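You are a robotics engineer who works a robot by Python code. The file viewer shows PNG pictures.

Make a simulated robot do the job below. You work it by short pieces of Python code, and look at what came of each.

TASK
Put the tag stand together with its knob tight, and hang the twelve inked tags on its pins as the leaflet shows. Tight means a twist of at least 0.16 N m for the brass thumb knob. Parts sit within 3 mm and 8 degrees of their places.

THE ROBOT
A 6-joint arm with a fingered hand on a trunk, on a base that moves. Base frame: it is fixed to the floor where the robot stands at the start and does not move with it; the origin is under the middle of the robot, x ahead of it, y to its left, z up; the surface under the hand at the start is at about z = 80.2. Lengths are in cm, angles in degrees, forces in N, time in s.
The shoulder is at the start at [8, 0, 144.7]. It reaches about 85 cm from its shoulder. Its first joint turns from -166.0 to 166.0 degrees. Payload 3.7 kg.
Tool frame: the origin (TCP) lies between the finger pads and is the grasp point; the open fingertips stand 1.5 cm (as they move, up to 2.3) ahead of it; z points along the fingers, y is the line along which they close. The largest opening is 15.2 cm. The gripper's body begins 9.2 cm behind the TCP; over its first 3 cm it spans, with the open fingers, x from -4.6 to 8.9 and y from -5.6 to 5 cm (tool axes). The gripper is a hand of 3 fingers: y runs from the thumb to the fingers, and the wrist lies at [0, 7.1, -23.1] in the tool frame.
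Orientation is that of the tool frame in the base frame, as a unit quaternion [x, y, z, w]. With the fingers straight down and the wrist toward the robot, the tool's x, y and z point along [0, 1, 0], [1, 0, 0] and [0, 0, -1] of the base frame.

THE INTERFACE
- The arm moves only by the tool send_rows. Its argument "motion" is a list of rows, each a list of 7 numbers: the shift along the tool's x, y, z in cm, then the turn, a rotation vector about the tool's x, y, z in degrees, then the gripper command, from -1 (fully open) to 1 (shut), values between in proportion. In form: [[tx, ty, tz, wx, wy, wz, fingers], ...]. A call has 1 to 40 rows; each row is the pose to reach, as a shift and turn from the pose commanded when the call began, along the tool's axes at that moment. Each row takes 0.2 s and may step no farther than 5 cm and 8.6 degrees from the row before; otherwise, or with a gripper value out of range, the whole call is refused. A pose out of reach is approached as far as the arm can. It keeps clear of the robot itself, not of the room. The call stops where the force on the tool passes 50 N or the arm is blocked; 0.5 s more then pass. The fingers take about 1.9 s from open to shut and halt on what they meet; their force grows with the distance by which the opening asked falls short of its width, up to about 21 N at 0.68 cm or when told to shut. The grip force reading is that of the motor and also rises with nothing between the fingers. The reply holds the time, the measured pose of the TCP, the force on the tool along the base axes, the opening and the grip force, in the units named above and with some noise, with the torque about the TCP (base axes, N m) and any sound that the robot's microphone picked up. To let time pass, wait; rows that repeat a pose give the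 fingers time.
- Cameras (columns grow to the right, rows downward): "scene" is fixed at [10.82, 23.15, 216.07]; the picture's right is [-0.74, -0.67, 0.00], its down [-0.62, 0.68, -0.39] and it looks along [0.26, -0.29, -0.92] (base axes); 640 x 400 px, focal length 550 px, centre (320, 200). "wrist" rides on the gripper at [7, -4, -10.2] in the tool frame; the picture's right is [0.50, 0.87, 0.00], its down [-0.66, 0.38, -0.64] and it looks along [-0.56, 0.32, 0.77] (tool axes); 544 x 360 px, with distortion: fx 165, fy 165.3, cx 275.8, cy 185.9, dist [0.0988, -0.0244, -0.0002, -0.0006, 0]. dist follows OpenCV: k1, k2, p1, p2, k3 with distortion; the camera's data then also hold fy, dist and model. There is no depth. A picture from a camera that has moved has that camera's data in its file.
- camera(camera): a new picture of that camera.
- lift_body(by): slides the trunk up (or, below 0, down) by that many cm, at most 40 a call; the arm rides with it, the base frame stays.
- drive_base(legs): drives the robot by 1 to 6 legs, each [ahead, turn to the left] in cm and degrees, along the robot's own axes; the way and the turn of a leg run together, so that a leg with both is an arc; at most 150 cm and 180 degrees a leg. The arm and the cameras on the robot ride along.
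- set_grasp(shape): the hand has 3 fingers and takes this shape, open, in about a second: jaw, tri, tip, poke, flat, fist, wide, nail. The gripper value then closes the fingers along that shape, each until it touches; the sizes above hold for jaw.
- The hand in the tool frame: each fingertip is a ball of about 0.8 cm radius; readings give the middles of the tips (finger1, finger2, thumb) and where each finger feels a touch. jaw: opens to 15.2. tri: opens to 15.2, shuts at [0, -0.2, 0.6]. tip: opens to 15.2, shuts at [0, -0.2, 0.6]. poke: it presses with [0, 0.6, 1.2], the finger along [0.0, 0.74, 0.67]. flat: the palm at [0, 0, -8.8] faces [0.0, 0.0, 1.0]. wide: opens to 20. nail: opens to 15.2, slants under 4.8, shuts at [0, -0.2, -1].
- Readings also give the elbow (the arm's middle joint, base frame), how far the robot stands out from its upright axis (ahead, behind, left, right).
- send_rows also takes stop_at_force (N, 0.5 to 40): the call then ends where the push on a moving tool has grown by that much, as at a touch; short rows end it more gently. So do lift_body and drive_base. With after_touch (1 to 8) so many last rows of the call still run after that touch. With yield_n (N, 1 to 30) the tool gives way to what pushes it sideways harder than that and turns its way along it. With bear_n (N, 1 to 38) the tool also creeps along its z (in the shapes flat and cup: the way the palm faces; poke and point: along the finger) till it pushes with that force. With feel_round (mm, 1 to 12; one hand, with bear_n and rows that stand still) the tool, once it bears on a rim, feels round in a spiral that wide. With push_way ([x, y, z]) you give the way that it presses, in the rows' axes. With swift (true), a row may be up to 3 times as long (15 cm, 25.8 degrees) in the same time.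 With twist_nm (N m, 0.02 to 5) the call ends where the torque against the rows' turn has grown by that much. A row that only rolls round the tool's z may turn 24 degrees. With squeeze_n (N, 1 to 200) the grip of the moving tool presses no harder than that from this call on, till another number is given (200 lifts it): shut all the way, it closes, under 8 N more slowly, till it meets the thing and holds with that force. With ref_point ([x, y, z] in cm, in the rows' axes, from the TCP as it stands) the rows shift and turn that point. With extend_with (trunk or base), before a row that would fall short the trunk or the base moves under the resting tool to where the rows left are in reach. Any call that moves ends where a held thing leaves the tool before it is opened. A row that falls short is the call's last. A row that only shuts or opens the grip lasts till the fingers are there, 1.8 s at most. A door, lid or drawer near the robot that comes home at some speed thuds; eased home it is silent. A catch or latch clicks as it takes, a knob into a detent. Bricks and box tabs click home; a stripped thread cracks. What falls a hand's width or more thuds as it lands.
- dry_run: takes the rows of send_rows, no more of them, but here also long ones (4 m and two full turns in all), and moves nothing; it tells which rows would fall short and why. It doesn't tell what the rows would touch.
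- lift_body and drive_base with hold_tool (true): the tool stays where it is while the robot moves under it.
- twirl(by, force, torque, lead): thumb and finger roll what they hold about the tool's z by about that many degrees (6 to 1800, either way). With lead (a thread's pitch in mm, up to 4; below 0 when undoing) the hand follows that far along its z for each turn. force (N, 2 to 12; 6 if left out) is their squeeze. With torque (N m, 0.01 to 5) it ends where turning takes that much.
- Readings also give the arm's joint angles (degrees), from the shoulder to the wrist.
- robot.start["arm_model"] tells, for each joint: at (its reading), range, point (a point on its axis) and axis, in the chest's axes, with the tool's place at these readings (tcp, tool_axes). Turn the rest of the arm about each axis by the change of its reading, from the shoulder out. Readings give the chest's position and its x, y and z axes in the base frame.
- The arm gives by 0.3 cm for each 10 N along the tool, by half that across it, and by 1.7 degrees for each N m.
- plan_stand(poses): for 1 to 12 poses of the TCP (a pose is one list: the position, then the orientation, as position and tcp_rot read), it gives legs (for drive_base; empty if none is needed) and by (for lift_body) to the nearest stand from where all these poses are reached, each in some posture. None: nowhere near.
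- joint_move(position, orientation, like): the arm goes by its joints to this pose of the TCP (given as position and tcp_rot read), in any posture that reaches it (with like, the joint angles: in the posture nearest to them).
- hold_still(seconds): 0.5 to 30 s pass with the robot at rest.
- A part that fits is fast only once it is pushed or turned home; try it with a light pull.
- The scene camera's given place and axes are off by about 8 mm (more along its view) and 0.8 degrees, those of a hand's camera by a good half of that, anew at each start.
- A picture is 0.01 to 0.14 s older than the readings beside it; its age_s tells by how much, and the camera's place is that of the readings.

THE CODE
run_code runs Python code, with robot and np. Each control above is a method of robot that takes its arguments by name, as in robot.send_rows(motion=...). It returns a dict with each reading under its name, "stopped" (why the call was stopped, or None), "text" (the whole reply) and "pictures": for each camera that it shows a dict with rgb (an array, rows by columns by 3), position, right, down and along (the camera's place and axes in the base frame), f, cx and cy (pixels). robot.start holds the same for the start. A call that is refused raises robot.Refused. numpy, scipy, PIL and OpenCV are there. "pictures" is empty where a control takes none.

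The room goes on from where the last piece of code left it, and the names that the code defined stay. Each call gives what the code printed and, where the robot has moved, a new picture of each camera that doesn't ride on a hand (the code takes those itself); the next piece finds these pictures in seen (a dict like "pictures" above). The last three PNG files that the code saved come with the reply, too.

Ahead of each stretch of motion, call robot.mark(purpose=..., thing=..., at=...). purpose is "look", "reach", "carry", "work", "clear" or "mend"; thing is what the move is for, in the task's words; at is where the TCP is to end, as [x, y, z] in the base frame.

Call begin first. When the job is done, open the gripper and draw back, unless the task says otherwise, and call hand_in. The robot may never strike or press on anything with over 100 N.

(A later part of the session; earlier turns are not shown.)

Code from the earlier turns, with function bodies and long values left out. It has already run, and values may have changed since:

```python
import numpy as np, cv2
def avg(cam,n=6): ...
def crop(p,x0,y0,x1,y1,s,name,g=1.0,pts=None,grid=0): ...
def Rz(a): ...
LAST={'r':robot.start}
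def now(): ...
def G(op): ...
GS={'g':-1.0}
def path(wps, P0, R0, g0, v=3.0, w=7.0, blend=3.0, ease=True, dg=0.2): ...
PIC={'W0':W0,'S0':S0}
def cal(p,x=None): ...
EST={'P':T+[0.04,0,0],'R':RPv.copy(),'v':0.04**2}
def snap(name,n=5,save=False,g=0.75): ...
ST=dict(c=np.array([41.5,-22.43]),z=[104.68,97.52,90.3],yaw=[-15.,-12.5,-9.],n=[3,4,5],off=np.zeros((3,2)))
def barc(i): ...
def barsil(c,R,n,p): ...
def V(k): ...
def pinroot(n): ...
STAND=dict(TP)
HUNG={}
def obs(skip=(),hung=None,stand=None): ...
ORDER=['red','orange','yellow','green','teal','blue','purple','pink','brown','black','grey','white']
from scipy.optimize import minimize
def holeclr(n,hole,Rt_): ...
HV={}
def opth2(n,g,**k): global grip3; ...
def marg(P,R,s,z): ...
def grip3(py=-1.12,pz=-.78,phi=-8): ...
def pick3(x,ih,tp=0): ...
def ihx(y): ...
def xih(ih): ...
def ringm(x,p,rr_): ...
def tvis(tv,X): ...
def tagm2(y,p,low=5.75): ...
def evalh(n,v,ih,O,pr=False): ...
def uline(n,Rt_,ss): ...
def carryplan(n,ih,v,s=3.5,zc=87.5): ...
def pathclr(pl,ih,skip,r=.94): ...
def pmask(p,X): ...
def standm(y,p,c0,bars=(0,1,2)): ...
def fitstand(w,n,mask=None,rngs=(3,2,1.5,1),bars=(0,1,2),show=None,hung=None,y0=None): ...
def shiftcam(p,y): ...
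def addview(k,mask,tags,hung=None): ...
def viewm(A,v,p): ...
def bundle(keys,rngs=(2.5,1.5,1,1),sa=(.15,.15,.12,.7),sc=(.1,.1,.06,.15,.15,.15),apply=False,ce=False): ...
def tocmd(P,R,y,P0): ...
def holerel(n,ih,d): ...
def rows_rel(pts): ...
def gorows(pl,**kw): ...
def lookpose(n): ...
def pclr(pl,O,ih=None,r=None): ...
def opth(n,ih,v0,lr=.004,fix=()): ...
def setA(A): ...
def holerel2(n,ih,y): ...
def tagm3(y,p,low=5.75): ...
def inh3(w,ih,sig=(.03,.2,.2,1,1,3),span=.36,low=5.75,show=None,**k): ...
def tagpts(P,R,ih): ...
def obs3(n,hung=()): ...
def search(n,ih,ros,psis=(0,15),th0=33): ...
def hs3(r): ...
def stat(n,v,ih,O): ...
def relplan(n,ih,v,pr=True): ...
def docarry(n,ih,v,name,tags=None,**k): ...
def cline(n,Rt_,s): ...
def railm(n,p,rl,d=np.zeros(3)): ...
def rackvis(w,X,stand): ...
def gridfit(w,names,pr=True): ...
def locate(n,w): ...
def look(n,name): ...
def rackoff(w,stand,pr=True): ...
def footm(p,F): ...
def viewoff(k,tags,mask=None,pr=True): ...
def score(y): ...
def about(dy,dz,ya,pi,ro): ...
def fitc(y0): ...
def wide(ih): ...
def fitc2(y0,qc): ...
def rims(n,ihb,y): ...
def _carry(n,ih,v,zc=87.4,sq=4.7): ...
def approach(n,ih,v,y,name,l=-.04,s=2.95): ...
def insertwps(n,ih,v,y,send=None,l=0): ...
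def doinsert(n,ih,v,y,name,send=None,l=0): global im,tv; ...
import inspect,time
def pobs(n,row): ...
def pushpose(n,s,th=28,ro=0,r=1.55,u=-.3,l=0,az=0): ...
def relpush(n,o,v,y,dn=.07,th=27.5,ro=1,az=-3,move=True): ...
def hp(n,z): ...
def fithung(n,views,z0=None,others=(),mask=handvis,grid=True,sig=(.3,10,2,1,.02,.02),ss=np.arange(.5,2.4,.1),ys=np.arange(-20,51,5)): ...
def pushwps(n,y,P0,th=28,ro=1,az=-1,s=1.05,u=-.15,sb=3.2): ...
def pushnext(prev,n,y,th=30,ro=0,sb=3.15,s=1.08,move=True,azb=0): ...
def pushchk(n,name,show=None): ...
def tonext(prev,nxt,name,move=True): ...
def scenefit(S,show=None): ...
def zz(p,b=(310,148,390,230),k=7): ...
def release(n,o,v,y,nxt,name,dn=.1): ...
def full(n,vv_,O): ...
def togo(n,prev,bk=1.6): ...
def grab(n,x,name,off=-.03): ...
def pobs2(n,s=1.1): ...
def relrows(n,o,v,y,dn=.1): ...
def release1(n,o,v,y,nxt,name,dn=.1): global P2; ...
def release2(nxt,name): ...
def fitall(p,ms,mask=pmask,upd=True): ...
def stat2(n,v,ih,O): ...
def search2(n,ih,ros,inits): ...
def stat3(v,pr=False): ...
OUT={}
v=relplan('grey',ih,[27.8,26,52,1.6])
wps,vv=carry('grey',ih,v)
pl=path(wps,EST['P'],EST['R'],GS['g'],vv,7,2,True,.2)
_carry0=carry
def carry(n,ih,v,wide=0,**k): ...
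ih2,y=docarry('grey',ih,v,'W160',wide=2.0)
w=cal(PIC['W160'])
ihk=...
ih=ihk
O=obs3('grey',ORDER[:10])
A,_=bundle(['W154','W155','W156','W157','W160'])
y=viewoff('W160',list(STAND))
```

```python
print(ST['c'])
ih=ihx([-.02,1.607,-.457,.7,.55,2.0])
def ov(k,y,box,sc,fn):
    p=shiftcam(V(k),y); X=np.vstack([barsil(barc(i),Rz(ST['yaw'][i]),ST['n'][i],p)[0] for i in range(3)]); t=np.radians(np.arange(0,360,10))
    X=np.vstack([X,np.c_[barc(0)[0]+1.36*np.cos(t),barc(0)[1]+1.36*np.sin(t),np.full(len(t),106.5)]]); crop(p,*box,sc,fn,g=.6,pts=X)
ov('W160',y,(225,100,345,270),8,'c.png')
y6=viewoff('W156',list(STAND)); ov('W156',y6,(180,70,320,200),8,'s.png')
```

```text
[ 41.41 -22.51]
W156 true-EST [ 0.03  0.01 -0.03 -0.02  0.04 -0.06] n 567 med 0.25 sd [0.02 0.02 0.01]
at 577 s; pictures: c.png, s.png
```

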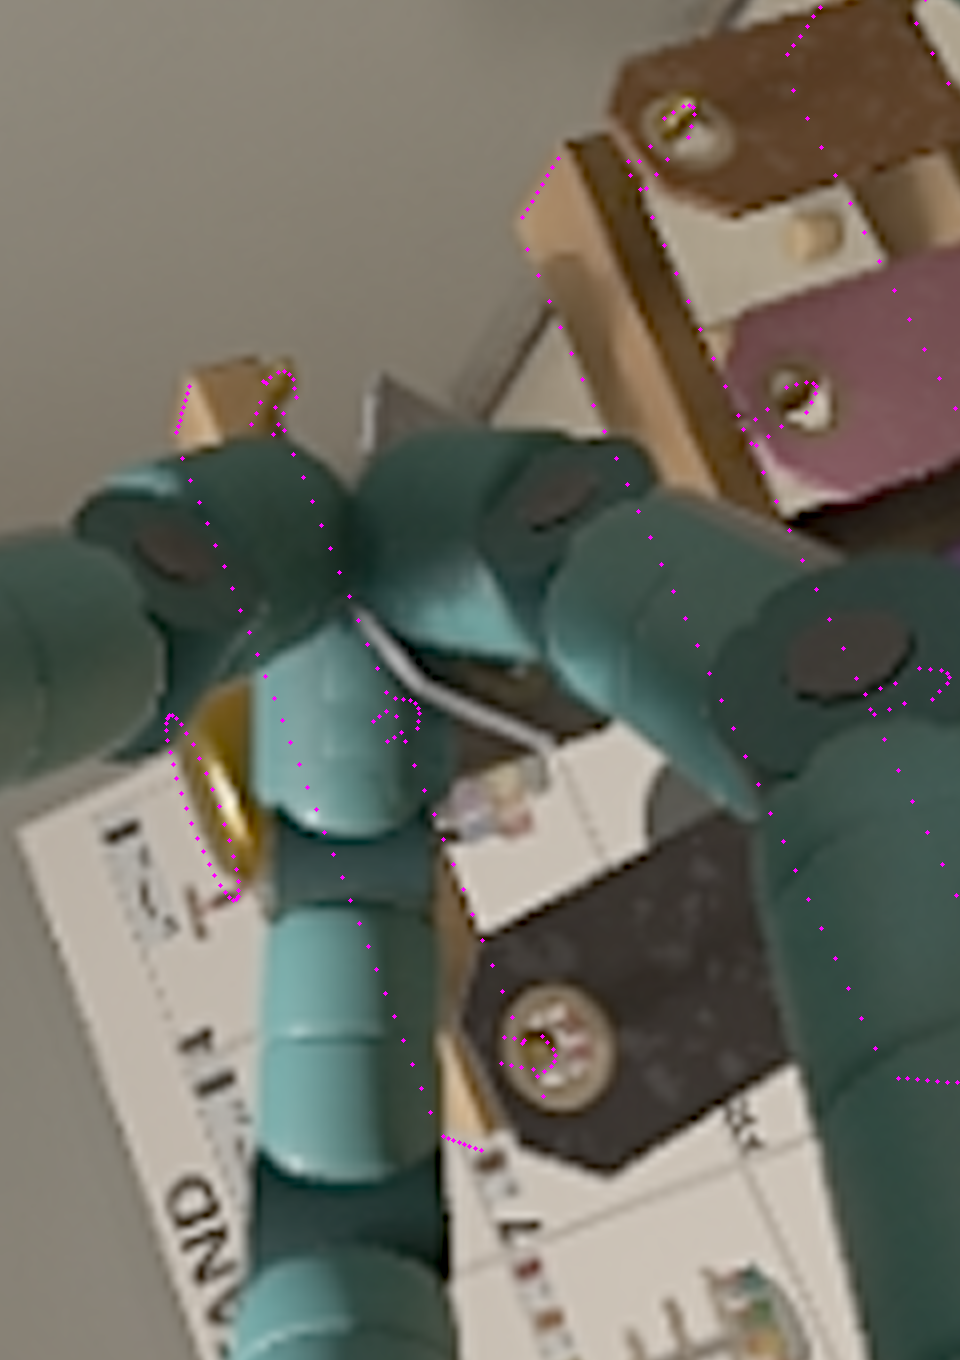

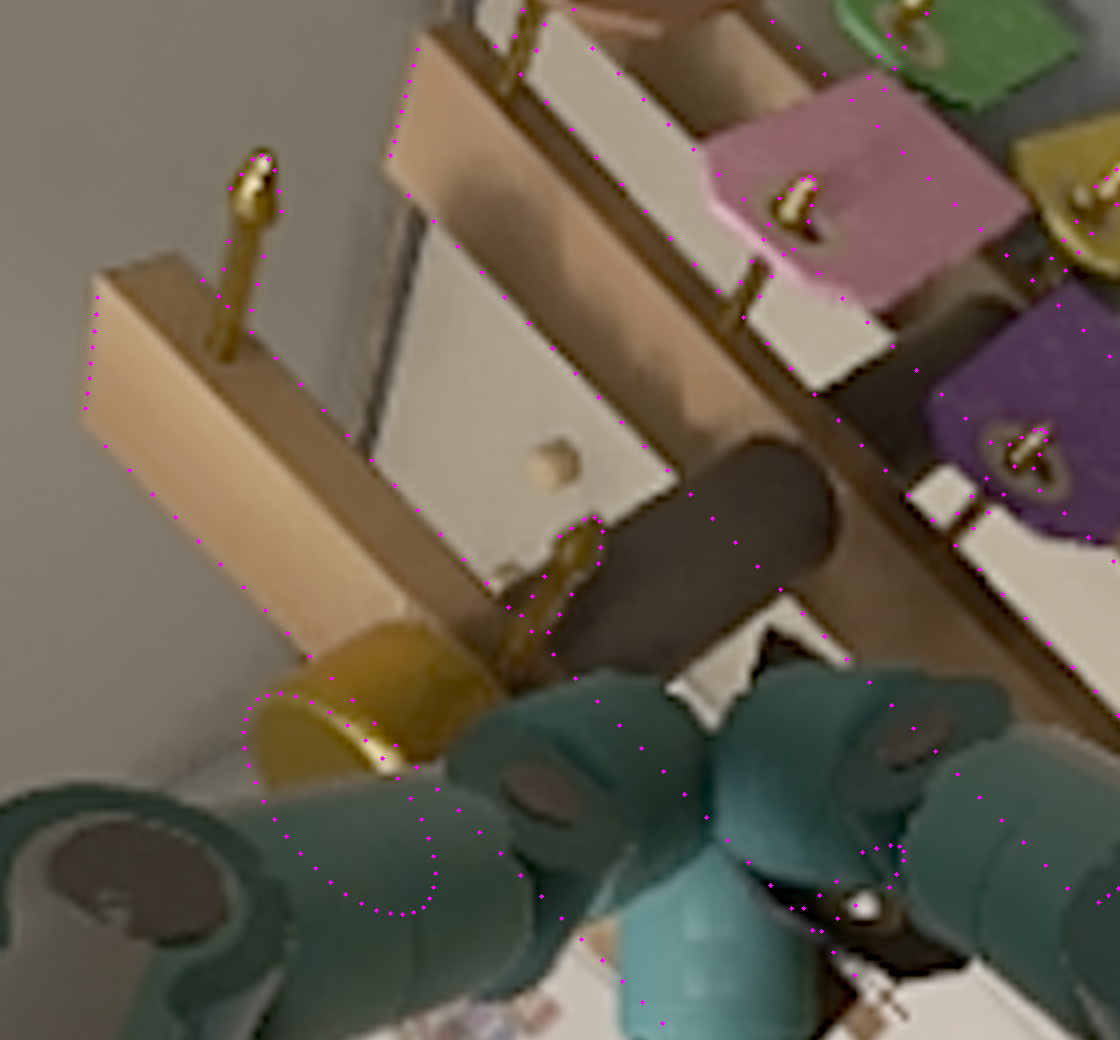

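```python
A=np.array([[*barc(i),ST['yaw'][i]] for i in range(3)]); A[0,1]-=.06; A[0,0]+=.02; ST['c']=np.array([41.40,-22.44]); setA(A); a,Rb=pinroot('grey'); O=obs3('grey',ORDER[:10]); O.pop('wall')
for vv_ in([30.5,20,53,1.6,-.1,.08],[29,22,53,1.6,-.05,.1],[28,22,55,1.6,-.05,.1],[30,22,55,1.58,-.08,.08]): stat3(vv_,True)
v=relplan('grey',ih,[29.5,22,54,1.58]); HV['grey']=v
ih2,y=approach('grey',ih,v,y,'W161',s=3.0); ov('W161',y,(225,100,345,270),7,'s.png')
```

```text
[30.5, 20.0, 53.0, 1.6, -0.1, 0.08] tilt 36 [('stand', -0.01), ('head', 0.06), ('own', 0.1), ('hole', 0.11), ('T_stand', 0.14), ('T_p_white', 0.98)] stand at [-1.1  0.4  1.8] own at [-3.2 -0.7  0.3] tag at [-0.1 -3.3 -0.5]
[29.0, 22.0, 53.0, 1.6, -0.05, 0.1] tilt 36 [('stand', -0.02), ('T_stand', 0.04), ('head', 0.06), ('own', 0.1), ('hole', 0.12), ('T_p_white', 1.07)] stand at [-1.   0.5  1.8] own at [-3.1 -0.7  0.4] tag at [ 0.  -3.2 -0.5]
[28.0, 22.0, 55.0, 1.6, -0.05, 0.1] tilt 35 [('stand', -0.02), ('head', 0.07), ('T_stand', 0.08), ('own', 0.09), ('hole', 0.13), ('T_p_white', 0.96)] stand at [-1.   0.6  1.8] own at [-3.1 -0.6  0.4] tag at [ 0.2 -3.5 -0.6]
[30.0, 22.0, 55.0, 1.58, -0.08, 0.08] tilt 37 [('stand', 0.0), ('T_stand', 0.06), ('head', 0.08), ('own', 0.08), ('hole', 0.12), ('T_p_white', 0.95)] stand at [-1.   0.5  1.8] own at [-3.1 -0.7  0.4] tag at [-0.  -3.3 -0.4]
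d1 [-0.32  0.24  0.39] d2 [-0.12 -0.1   0.77] ['stand 0.11', 'stand 0.16', 'stand 0.28', 'stand 1.27'] [0.86 0.86 0.6  0.63]
stopped None | P [ 36.59 -22.14 105.63] inn [0.24 0.07 0.14] [-0.06  0.17 -0.22] F [-0.1, -0.3, 0.6] M [-0.03, -0.02, -0.02] op 0.12 gf 2.0 q [80, 9, 108, -73, -51, -91] chest [-3.65, 14.27, 136.02]
   fingertips: [[0.68, 0.47, 0.56], [-0.76, 0.42, 0.49], [0.05, -0.83, 0.56]] | touch: [[0.1, 0.31, 0.58], [-0.06, 0.45, 0.67], -]
grid [0.04 0.  ] score 7.14
fit [-0.024  1.6   -0.453  1.175  0.669  3.006] n [60] med 0.2 inl 0.9
pinch on tag [-0.04 -1.2  -0.89] margin 0.35 hole [-0.01  1.65  0.58]
W161 true-EST [ 0.12  0.06  0.1  -0.2   0.13 -0.1 ] n 220 med 0.32 sd [0.03 0.02 0.01]
hole s,left,up [2.86 0.   0.03]
want [-0.07 -0.08]
at 578 s; pictures: scene, c.png, s.png
```

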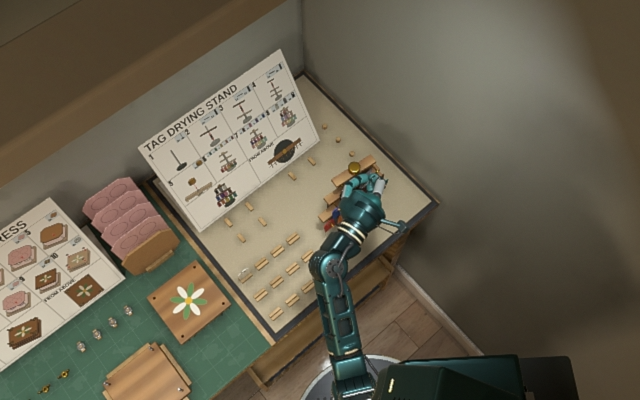

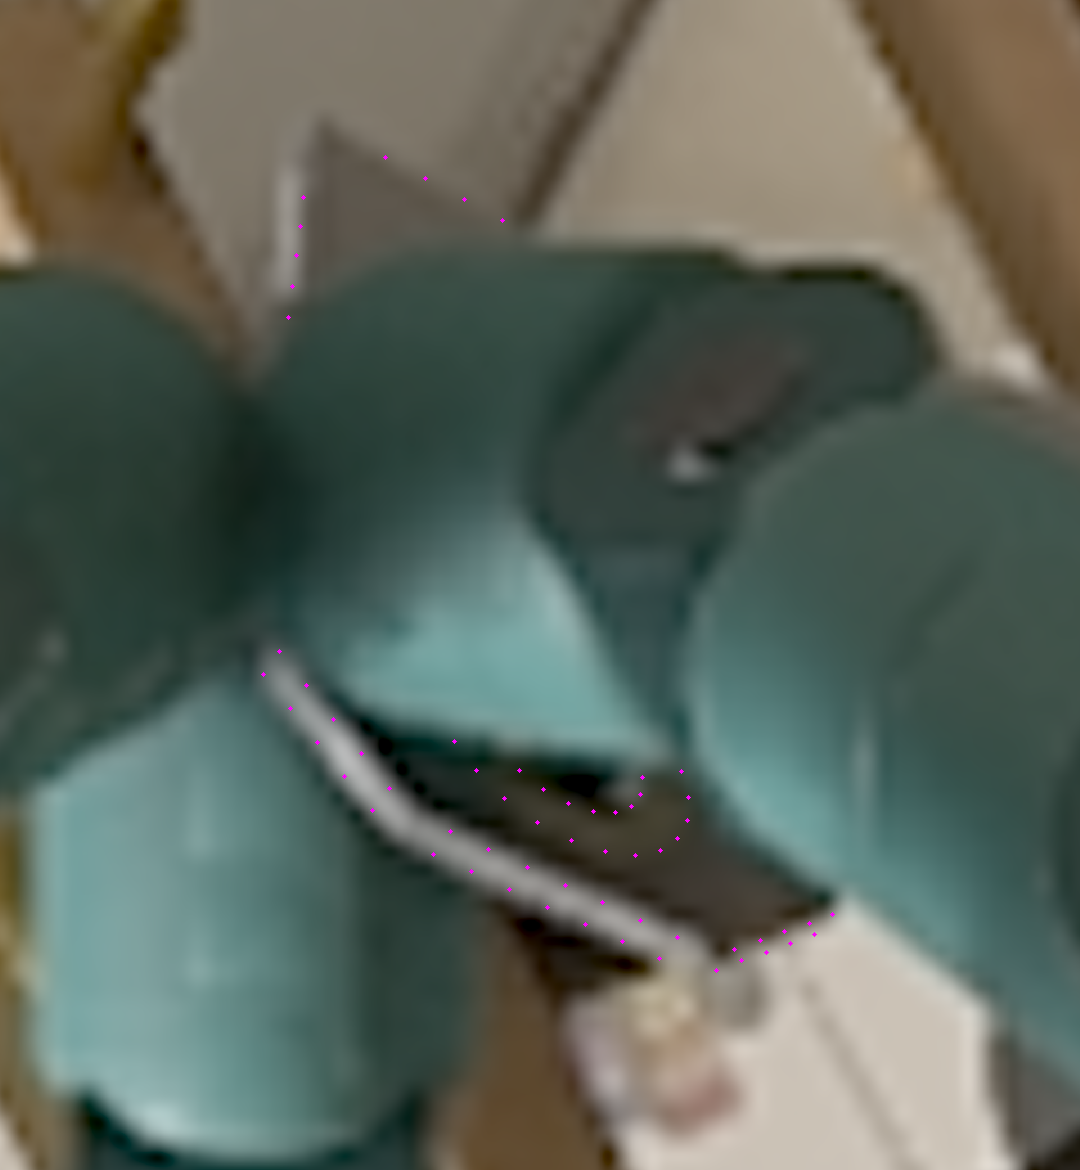

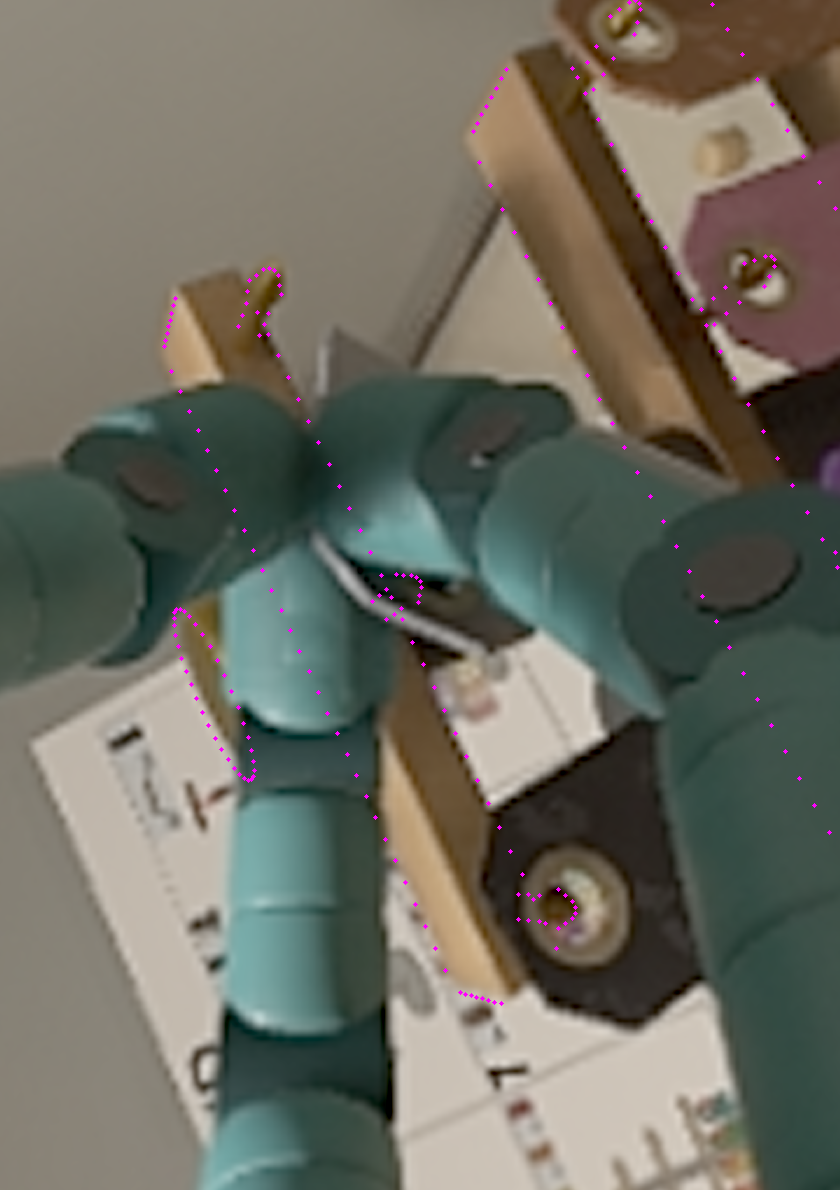

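```python
ih=ihx(xih(ih)*.5+xih(ih2)*.5)
o,y=doinsert('grey',ih,v,y,'W162',send=1.56,l=-.06); ov('W162',y,(225,90,345,270),7,'s.png')
```

```text
[[2.7, -0.07, -0.08], [2.21, -0.07, -0.08], [1.74, 0.02, 0.07], [1.56, 0.02, 0.07]] 0.16 0.11
stopped None | P [ 37.85 -22.44 105.66] inn [0.02 0.04 0.01] [-0.3   0.15  0.07] F [0.9, -0.1, 0.7] M [0.02, 0.03, 0.01] op 0.13 gf 1.5 q [80, 11, 106, -75, -51, -89] chest [-3.66, 14.28, 136.02]
   fingertips: [[0.68, 0.47, 0.56], [-0.76, 0.42, 0.49], [-0.02, -0.85, 0.5]] | touch: [[0.04, 0.3, 0.61], [-0.11, 0.37, 0.54], -]
grid [ 0.   -0.04] score 6.64
fit [-0.014  1.604 -0.506  0.113  2.035  0.736] n [62] med 0.16 inl 0.92
pinch on tag [ 0.02 -1.17 -0.99] margin 0.43 hole [0.02 1.62 0.52]
W162 true-EST [ 0.05  0.    0.06 -0.2   0.28 -0.01] n 233 med 0.25 sd [0.02 0.02 0.01]
hole s,left,up [ 1.68 -0.09  0.06]
tilt 35 clear 0.04 at s,l,u [1.95 0.25 0.16] rim s 1.37..1.99 nearest rim l,u [0.09 0.32] normal [0.82 0.3  0.49]
hole s,left,up [ 1.62 -0.09  0.03]
at 580 s; pictures: scene, W162.png, c.png, s.png
```

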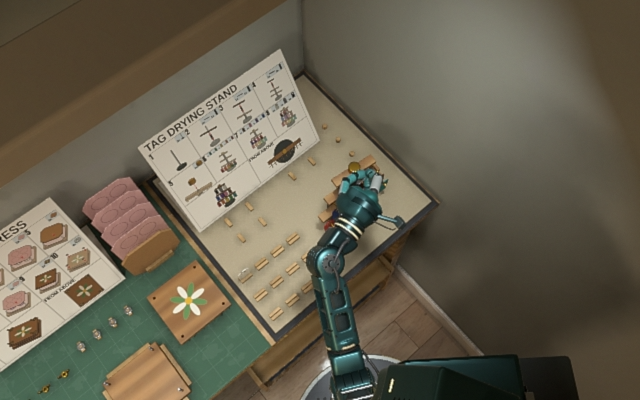

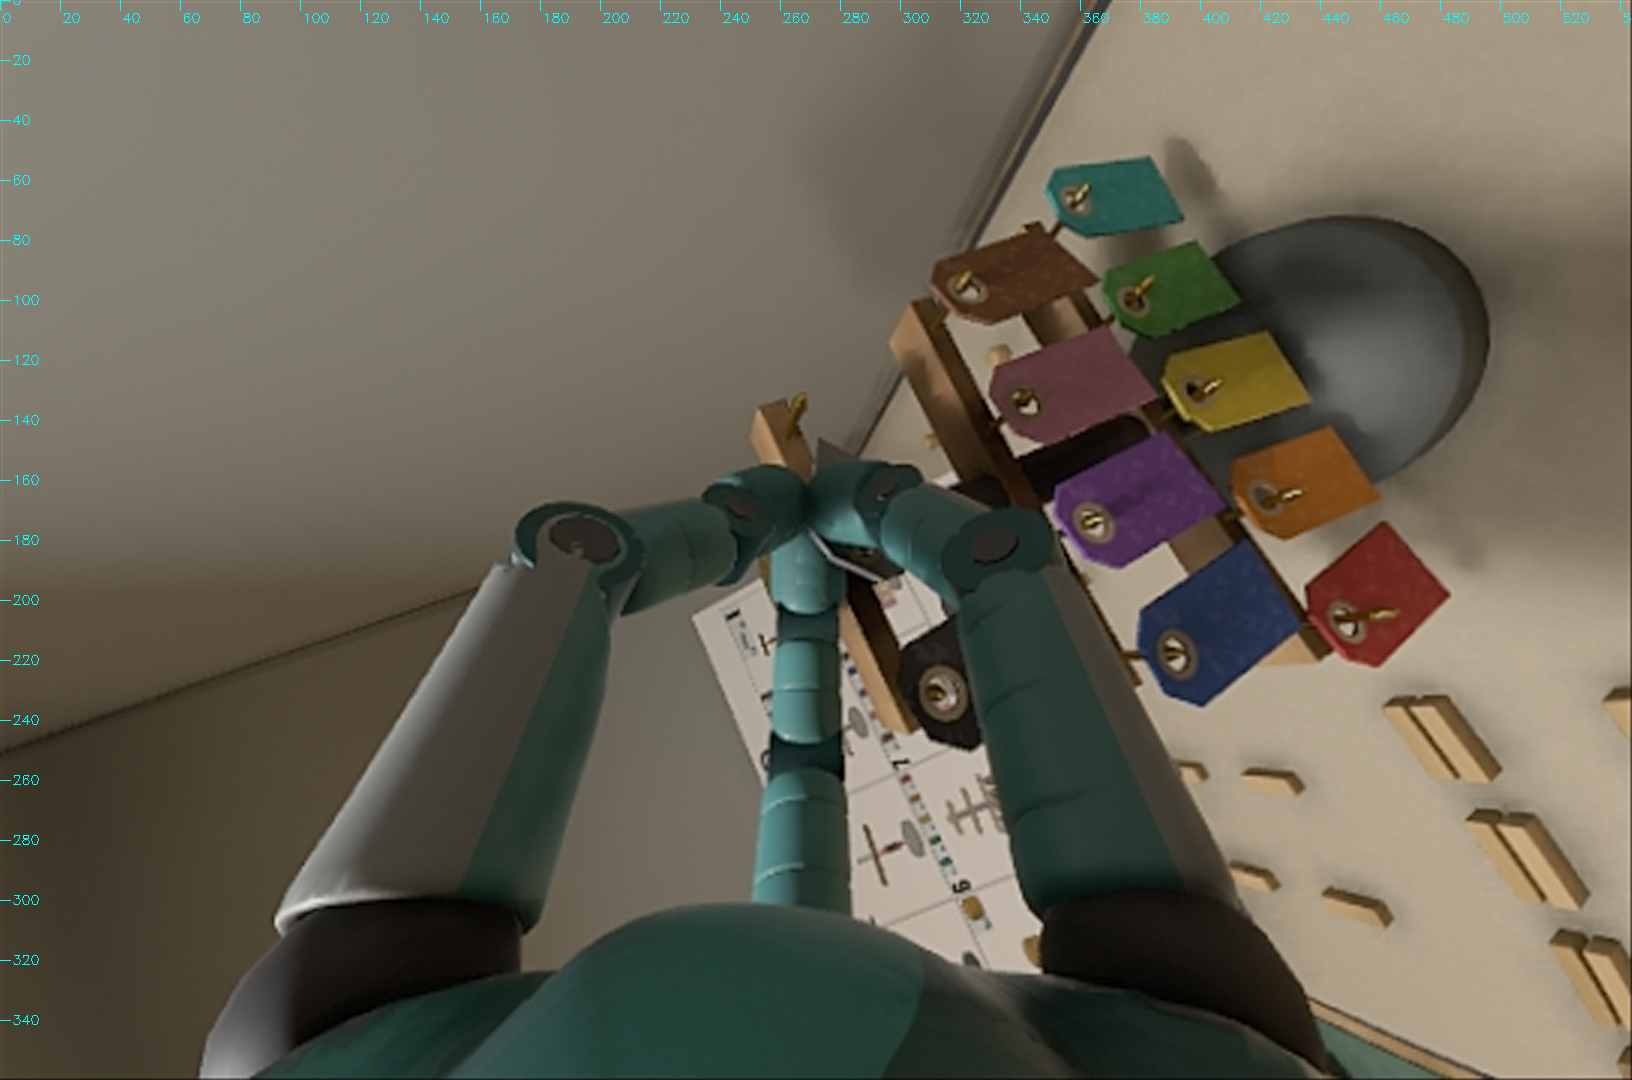

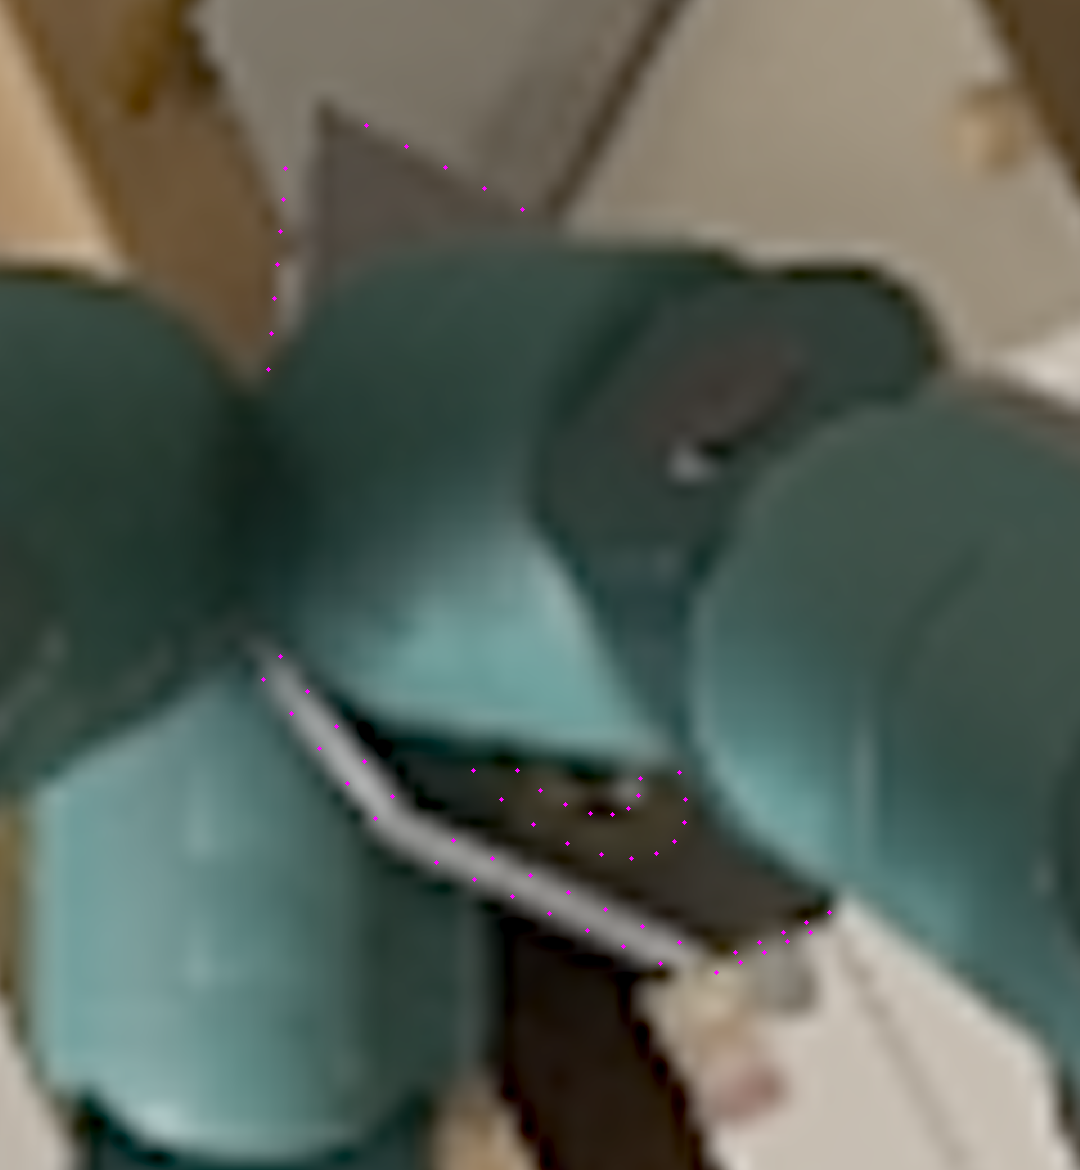

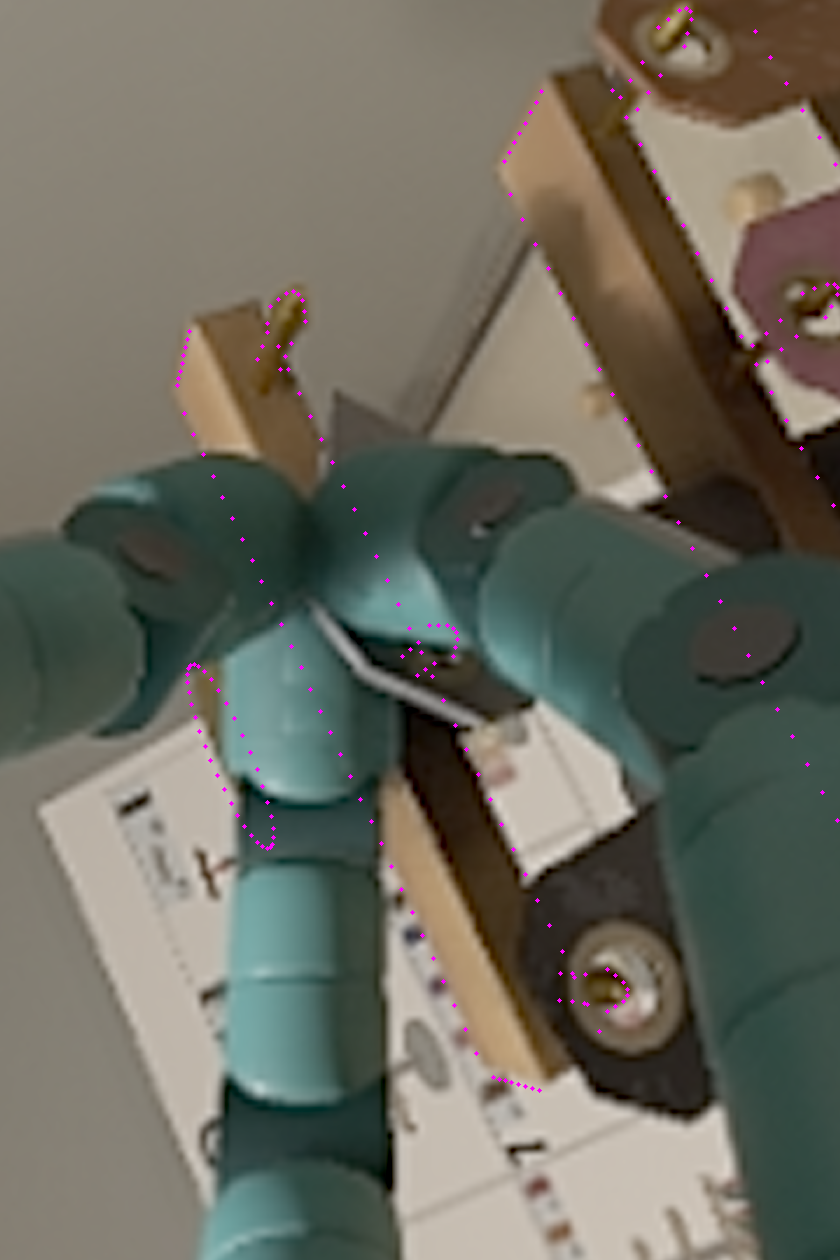

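```python
a,Rb=pinroot('grey'); P0,R0=EST['P'].copy(),EST['R'].copy(); Pn=P0+Rb@[.17,0,0]
r=gorows([(P0+Rb@[.09,0,0],R0,GS['g']),(Pn,R0,GS['g']),(Pn,R0,GS['g']),(Pn,R0,GS['g'])],stop_at_force=2.5)
w=snap('W163',6); ih2=inh3(w,ih,show='c.png',sig=(.04,.1,.1,2,2,3),span=.12); y=viewoff('W163',list(STAND)); o=holerel2('grey',ih2,y); rims('grey',ih2,y); holerel2('grey',ih,y); ov('W163',y,(225,90,345,270),7,'s.png')
```

```text
stopped None | P [ 37.95 -22.49 105.69] inn [-0.21 -0.02  0.09] [-0.18  0.13  0.04] F [-2.0, 0.2, -1.2] M [0.03, 0.02, -0.01] op 0.13 gf 1.3 q [80, 11, 105, -75, -51, -89] chest [-3.71, 14.3, 136.02]
   mean force: [-1.66, 0.81, -0.39] | fingertips: [[0.68, 0.47, 0.56], [-0.72, 0.37, 0.59], [-0.02, -0.85, 0.5]] | touch: [[0.1, 0.47, 0.7], [-0.92, 0.63, 0.46], -]
grid [ 0.   -0.04] score 6.77
fit [-0.028  1.598 -0.486  0.522  1.105  2.73 ] n [57] med 0.15 inl 0.88
pinch on tag [-0.02 -1.19 -0.93] margin 0.38 hole [-0.01  1.65  0.54]
W163 true-EST [ 0.02  0.02  0.02 -0.16  0.24 -0.03] n 233 med 0.27 sd [0.02 0.01 0.01]
hole s,left,up [ 1.57 -0.08  0.03]
tilt 36 clear 0.08 at s,l,u [1.88 0.18 0.22] rim s 1.25..1.88 nearest rim l,u [0.09 0.29] normal [0.81 0.32 0.49]
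hole s,left,up [ 1.54 -0.1   0.02]
at 581 s; pictures: scene, c.png, s.png
```

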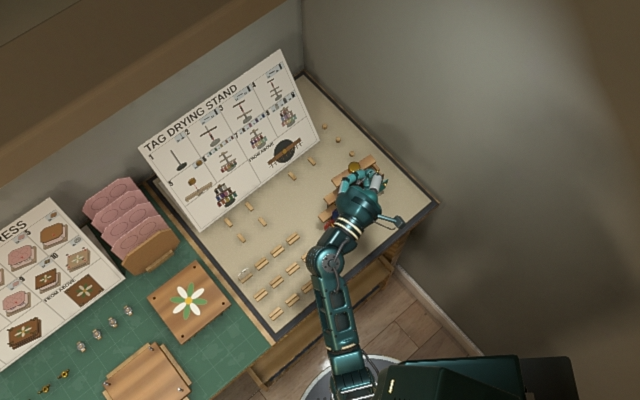

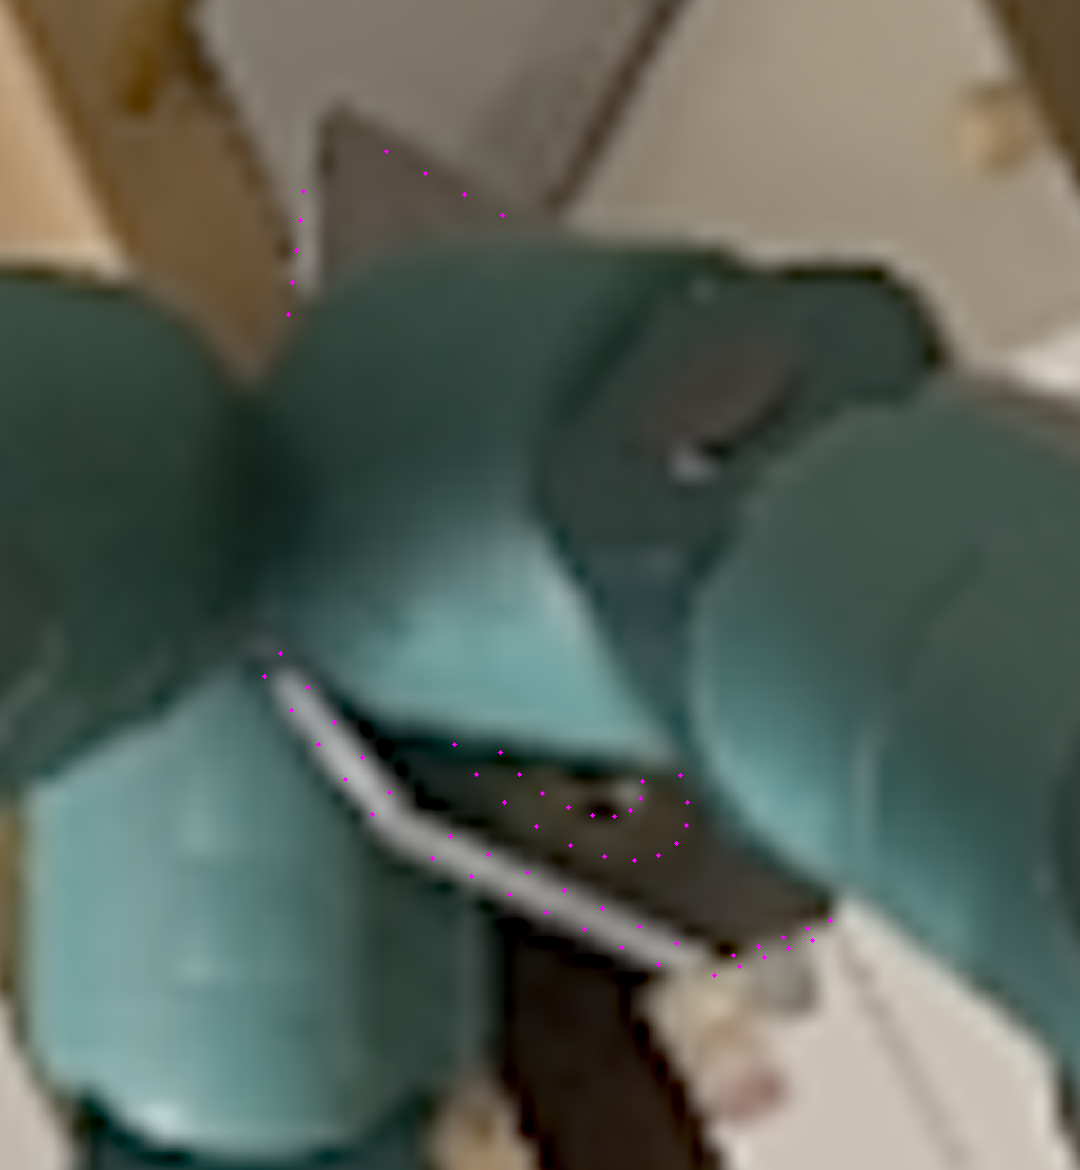

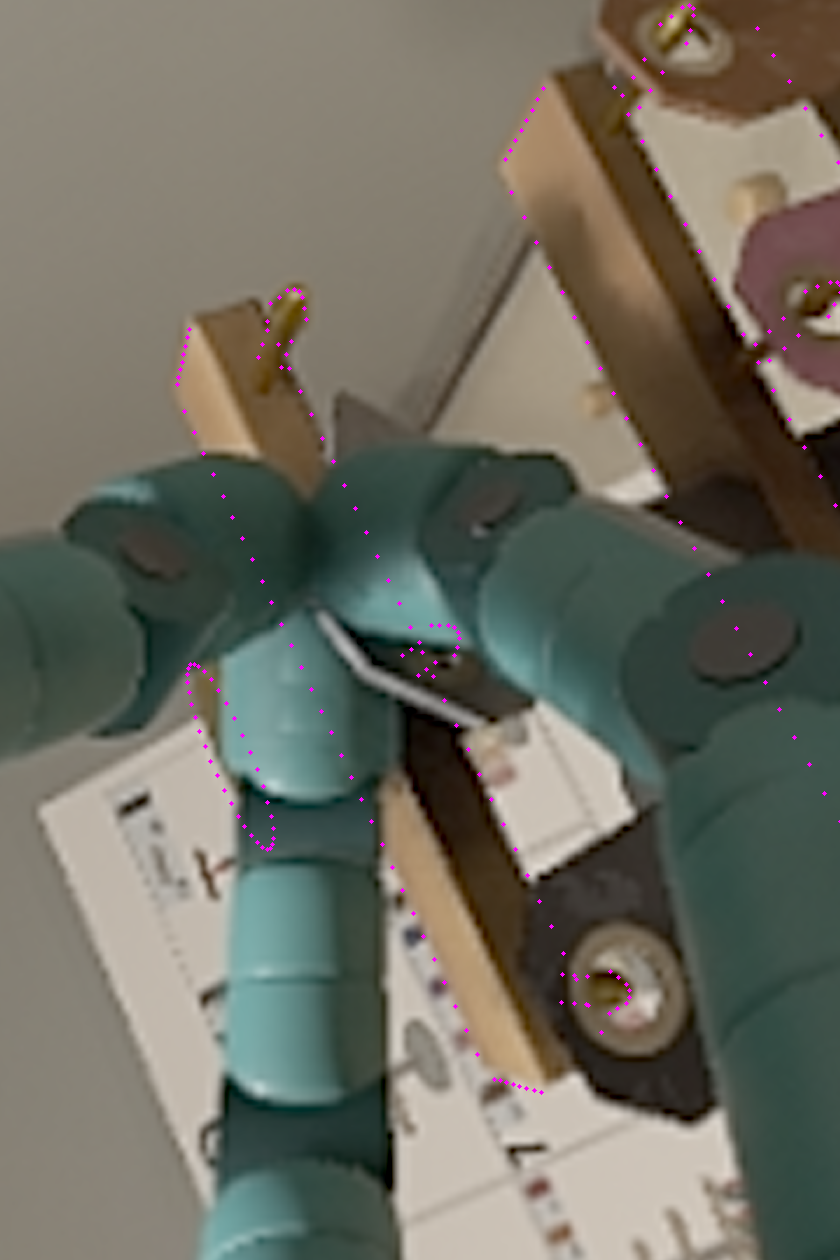

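```python
_relrows=relrows
def relrows(n,o,v,y,dn=.1):
    Rb=pinroot(n)[1]; P0=EST['P'].copy(); R0=EST['R'].copy(); d1=v[4:7]; d2=v[7:10]; x=np.array([-.13,0,0])
    ds=[np.array([-.09,0,-.15]),np.array([-.25,0,-.13]),np.array([-.4,.1,.12]),x+d1+d2*.15,x+d1+d2*.6,x+d1+d2]; gs=[GS['g'],G(.5),G(.9)]+[G(1.05)]*3
    return [(P0+Rb@d,R0,g) for d,g in zip(ds,gs)]
try: z=release1('grey',o,v,y,'white','W164')
finally: relrows=_relrows
```

```text
hand 0.60:stand/f2 1.07:grey/f2 1.55:grey/f2 2.00:grey/f2 2.34:grey/f2 2.20:pins/f2 3.32:black/f2 5.08:black/thumb 6.65:black/thumb 7.61:blue/thumb 9.20:blue/thumb 11.27:blue/thumb 8.01:white/f2 4.74:white/f2 2.77:white/f2 1.69:white/f1 1.08:white/f1 0.89:white/f1
ik ok True q5 [-51, -51, -55, -68, -82, -93, -101, -103, -101] q3 [108, 111, 116, 121, 119, 108, 92, 74, 68]
stopped None | P [ 34.76 -21.23 107.1 ] inn [-0.14  0.13  0.16] [-0.05  0.17  0.22] F [0.7, -0.4, -0.4] M [0.0, -0.01, 0.01] op 0.94 gf 0.0 q [81, 7, 115, -69, -52, -96] chest [-3.67, 14.3, 136.02]
   fingertips: [[1.13, 0.7, 0.61], [-1.18, 0.69, 0.65], [0.06, -1.34, 0.57]] | heard: thud, thud, thud
W164 true-EST [-0.05  0.01  0.15 -0.08  0.11  0.03] n 330 med 0.26 sd [0.04 0.02 0.02]
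fit [ 2.472  9.625 -1.694  3.912 -0.063 -0.015] n [10] med 0.32 inl 0.6
at 583 s; pictures: scene, c.png
```

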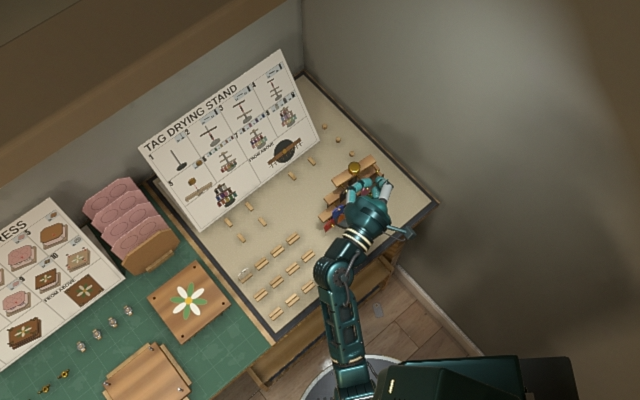

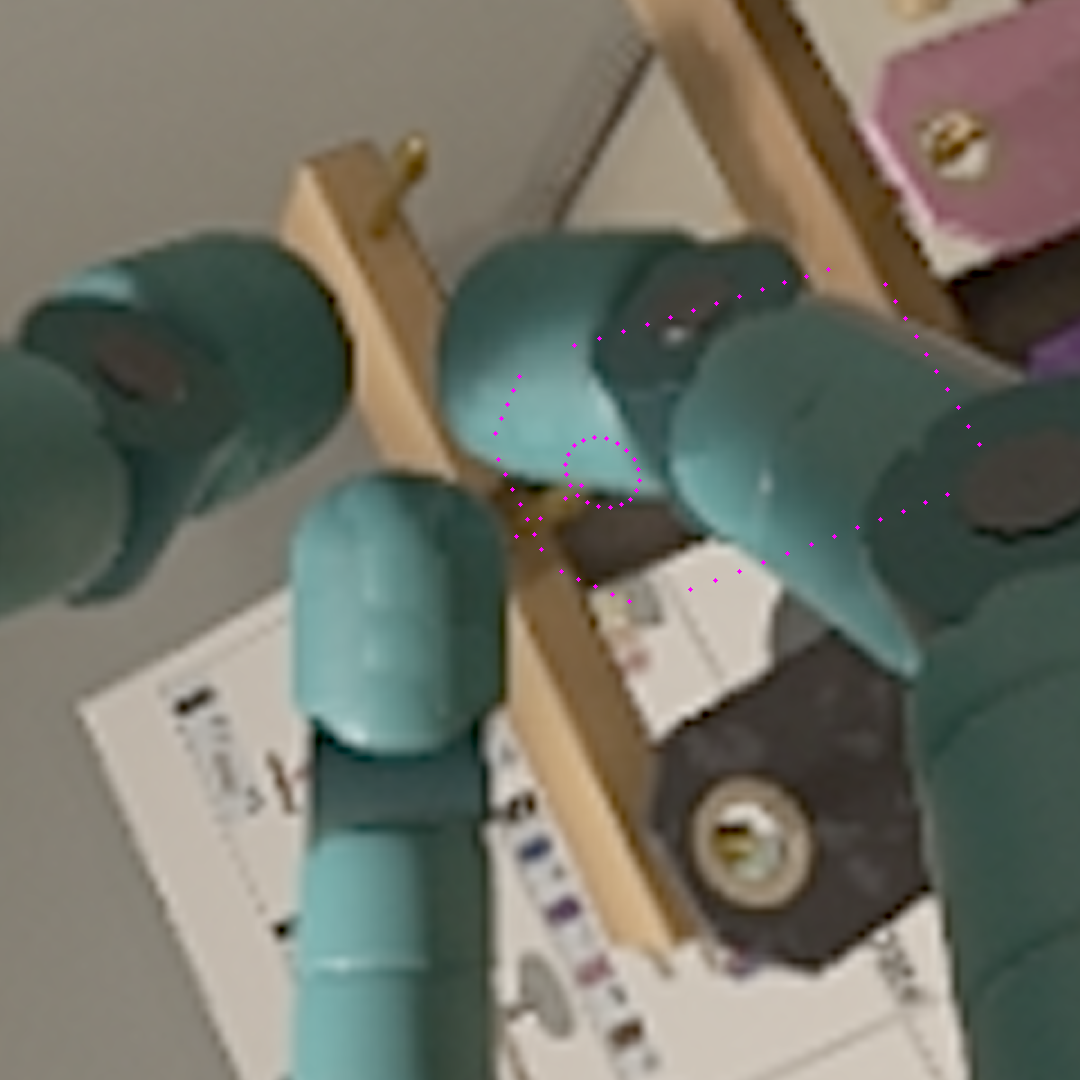

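```python
HUNG.pop('grey',None); time.sleep(2)
S=cal(avg('scene',6)); crop(S,340,240,460,400,7,'s.png',g=.6,grid=10); w=snap('W165',5,True); print(LAST['r']['text'])
```

```text
time_s: 583.5
position: [34.64, -21.2, 107.21]
tcp_rot: [0.054, 0.859, -0.434, 0.267]
contact_force: [0.7, -0.4, -0.4]
moment: [0.0, -0.01, 0.01]
opening: 0.94
grasp_force: 0.0
shape: tip
fingertips: [[1.13, 0.7, 0.61], [-1.18, 0.69, 0.65], [0.06, -1.34, 0.57]]
joint angles: [81.3, 6.8, 0.0, 114.9, -69.3, -51.6, -96.4]
elbow: [8.03, 15.21, 102.87]
joints allow a turn about the tool's z of: [100.0, -40.0]
trunk travel left (down, up): [-72.0, 12.0]
robot x, y, heading: [-3.39, 14.27, 45.0]
stands out: [26.8, 26.8, 30.4, 54.4]
chest position: [-3.67, 14.3, 136.02]
chest axes: [[0.7095, 0.7047, 0.0], [-0.7047, 0.7095, -0.0001], [-0.0001, 0.0, 1.0]]
heard: thud, thud, thud
at 583 s; pictures: s.png, W165.png
```

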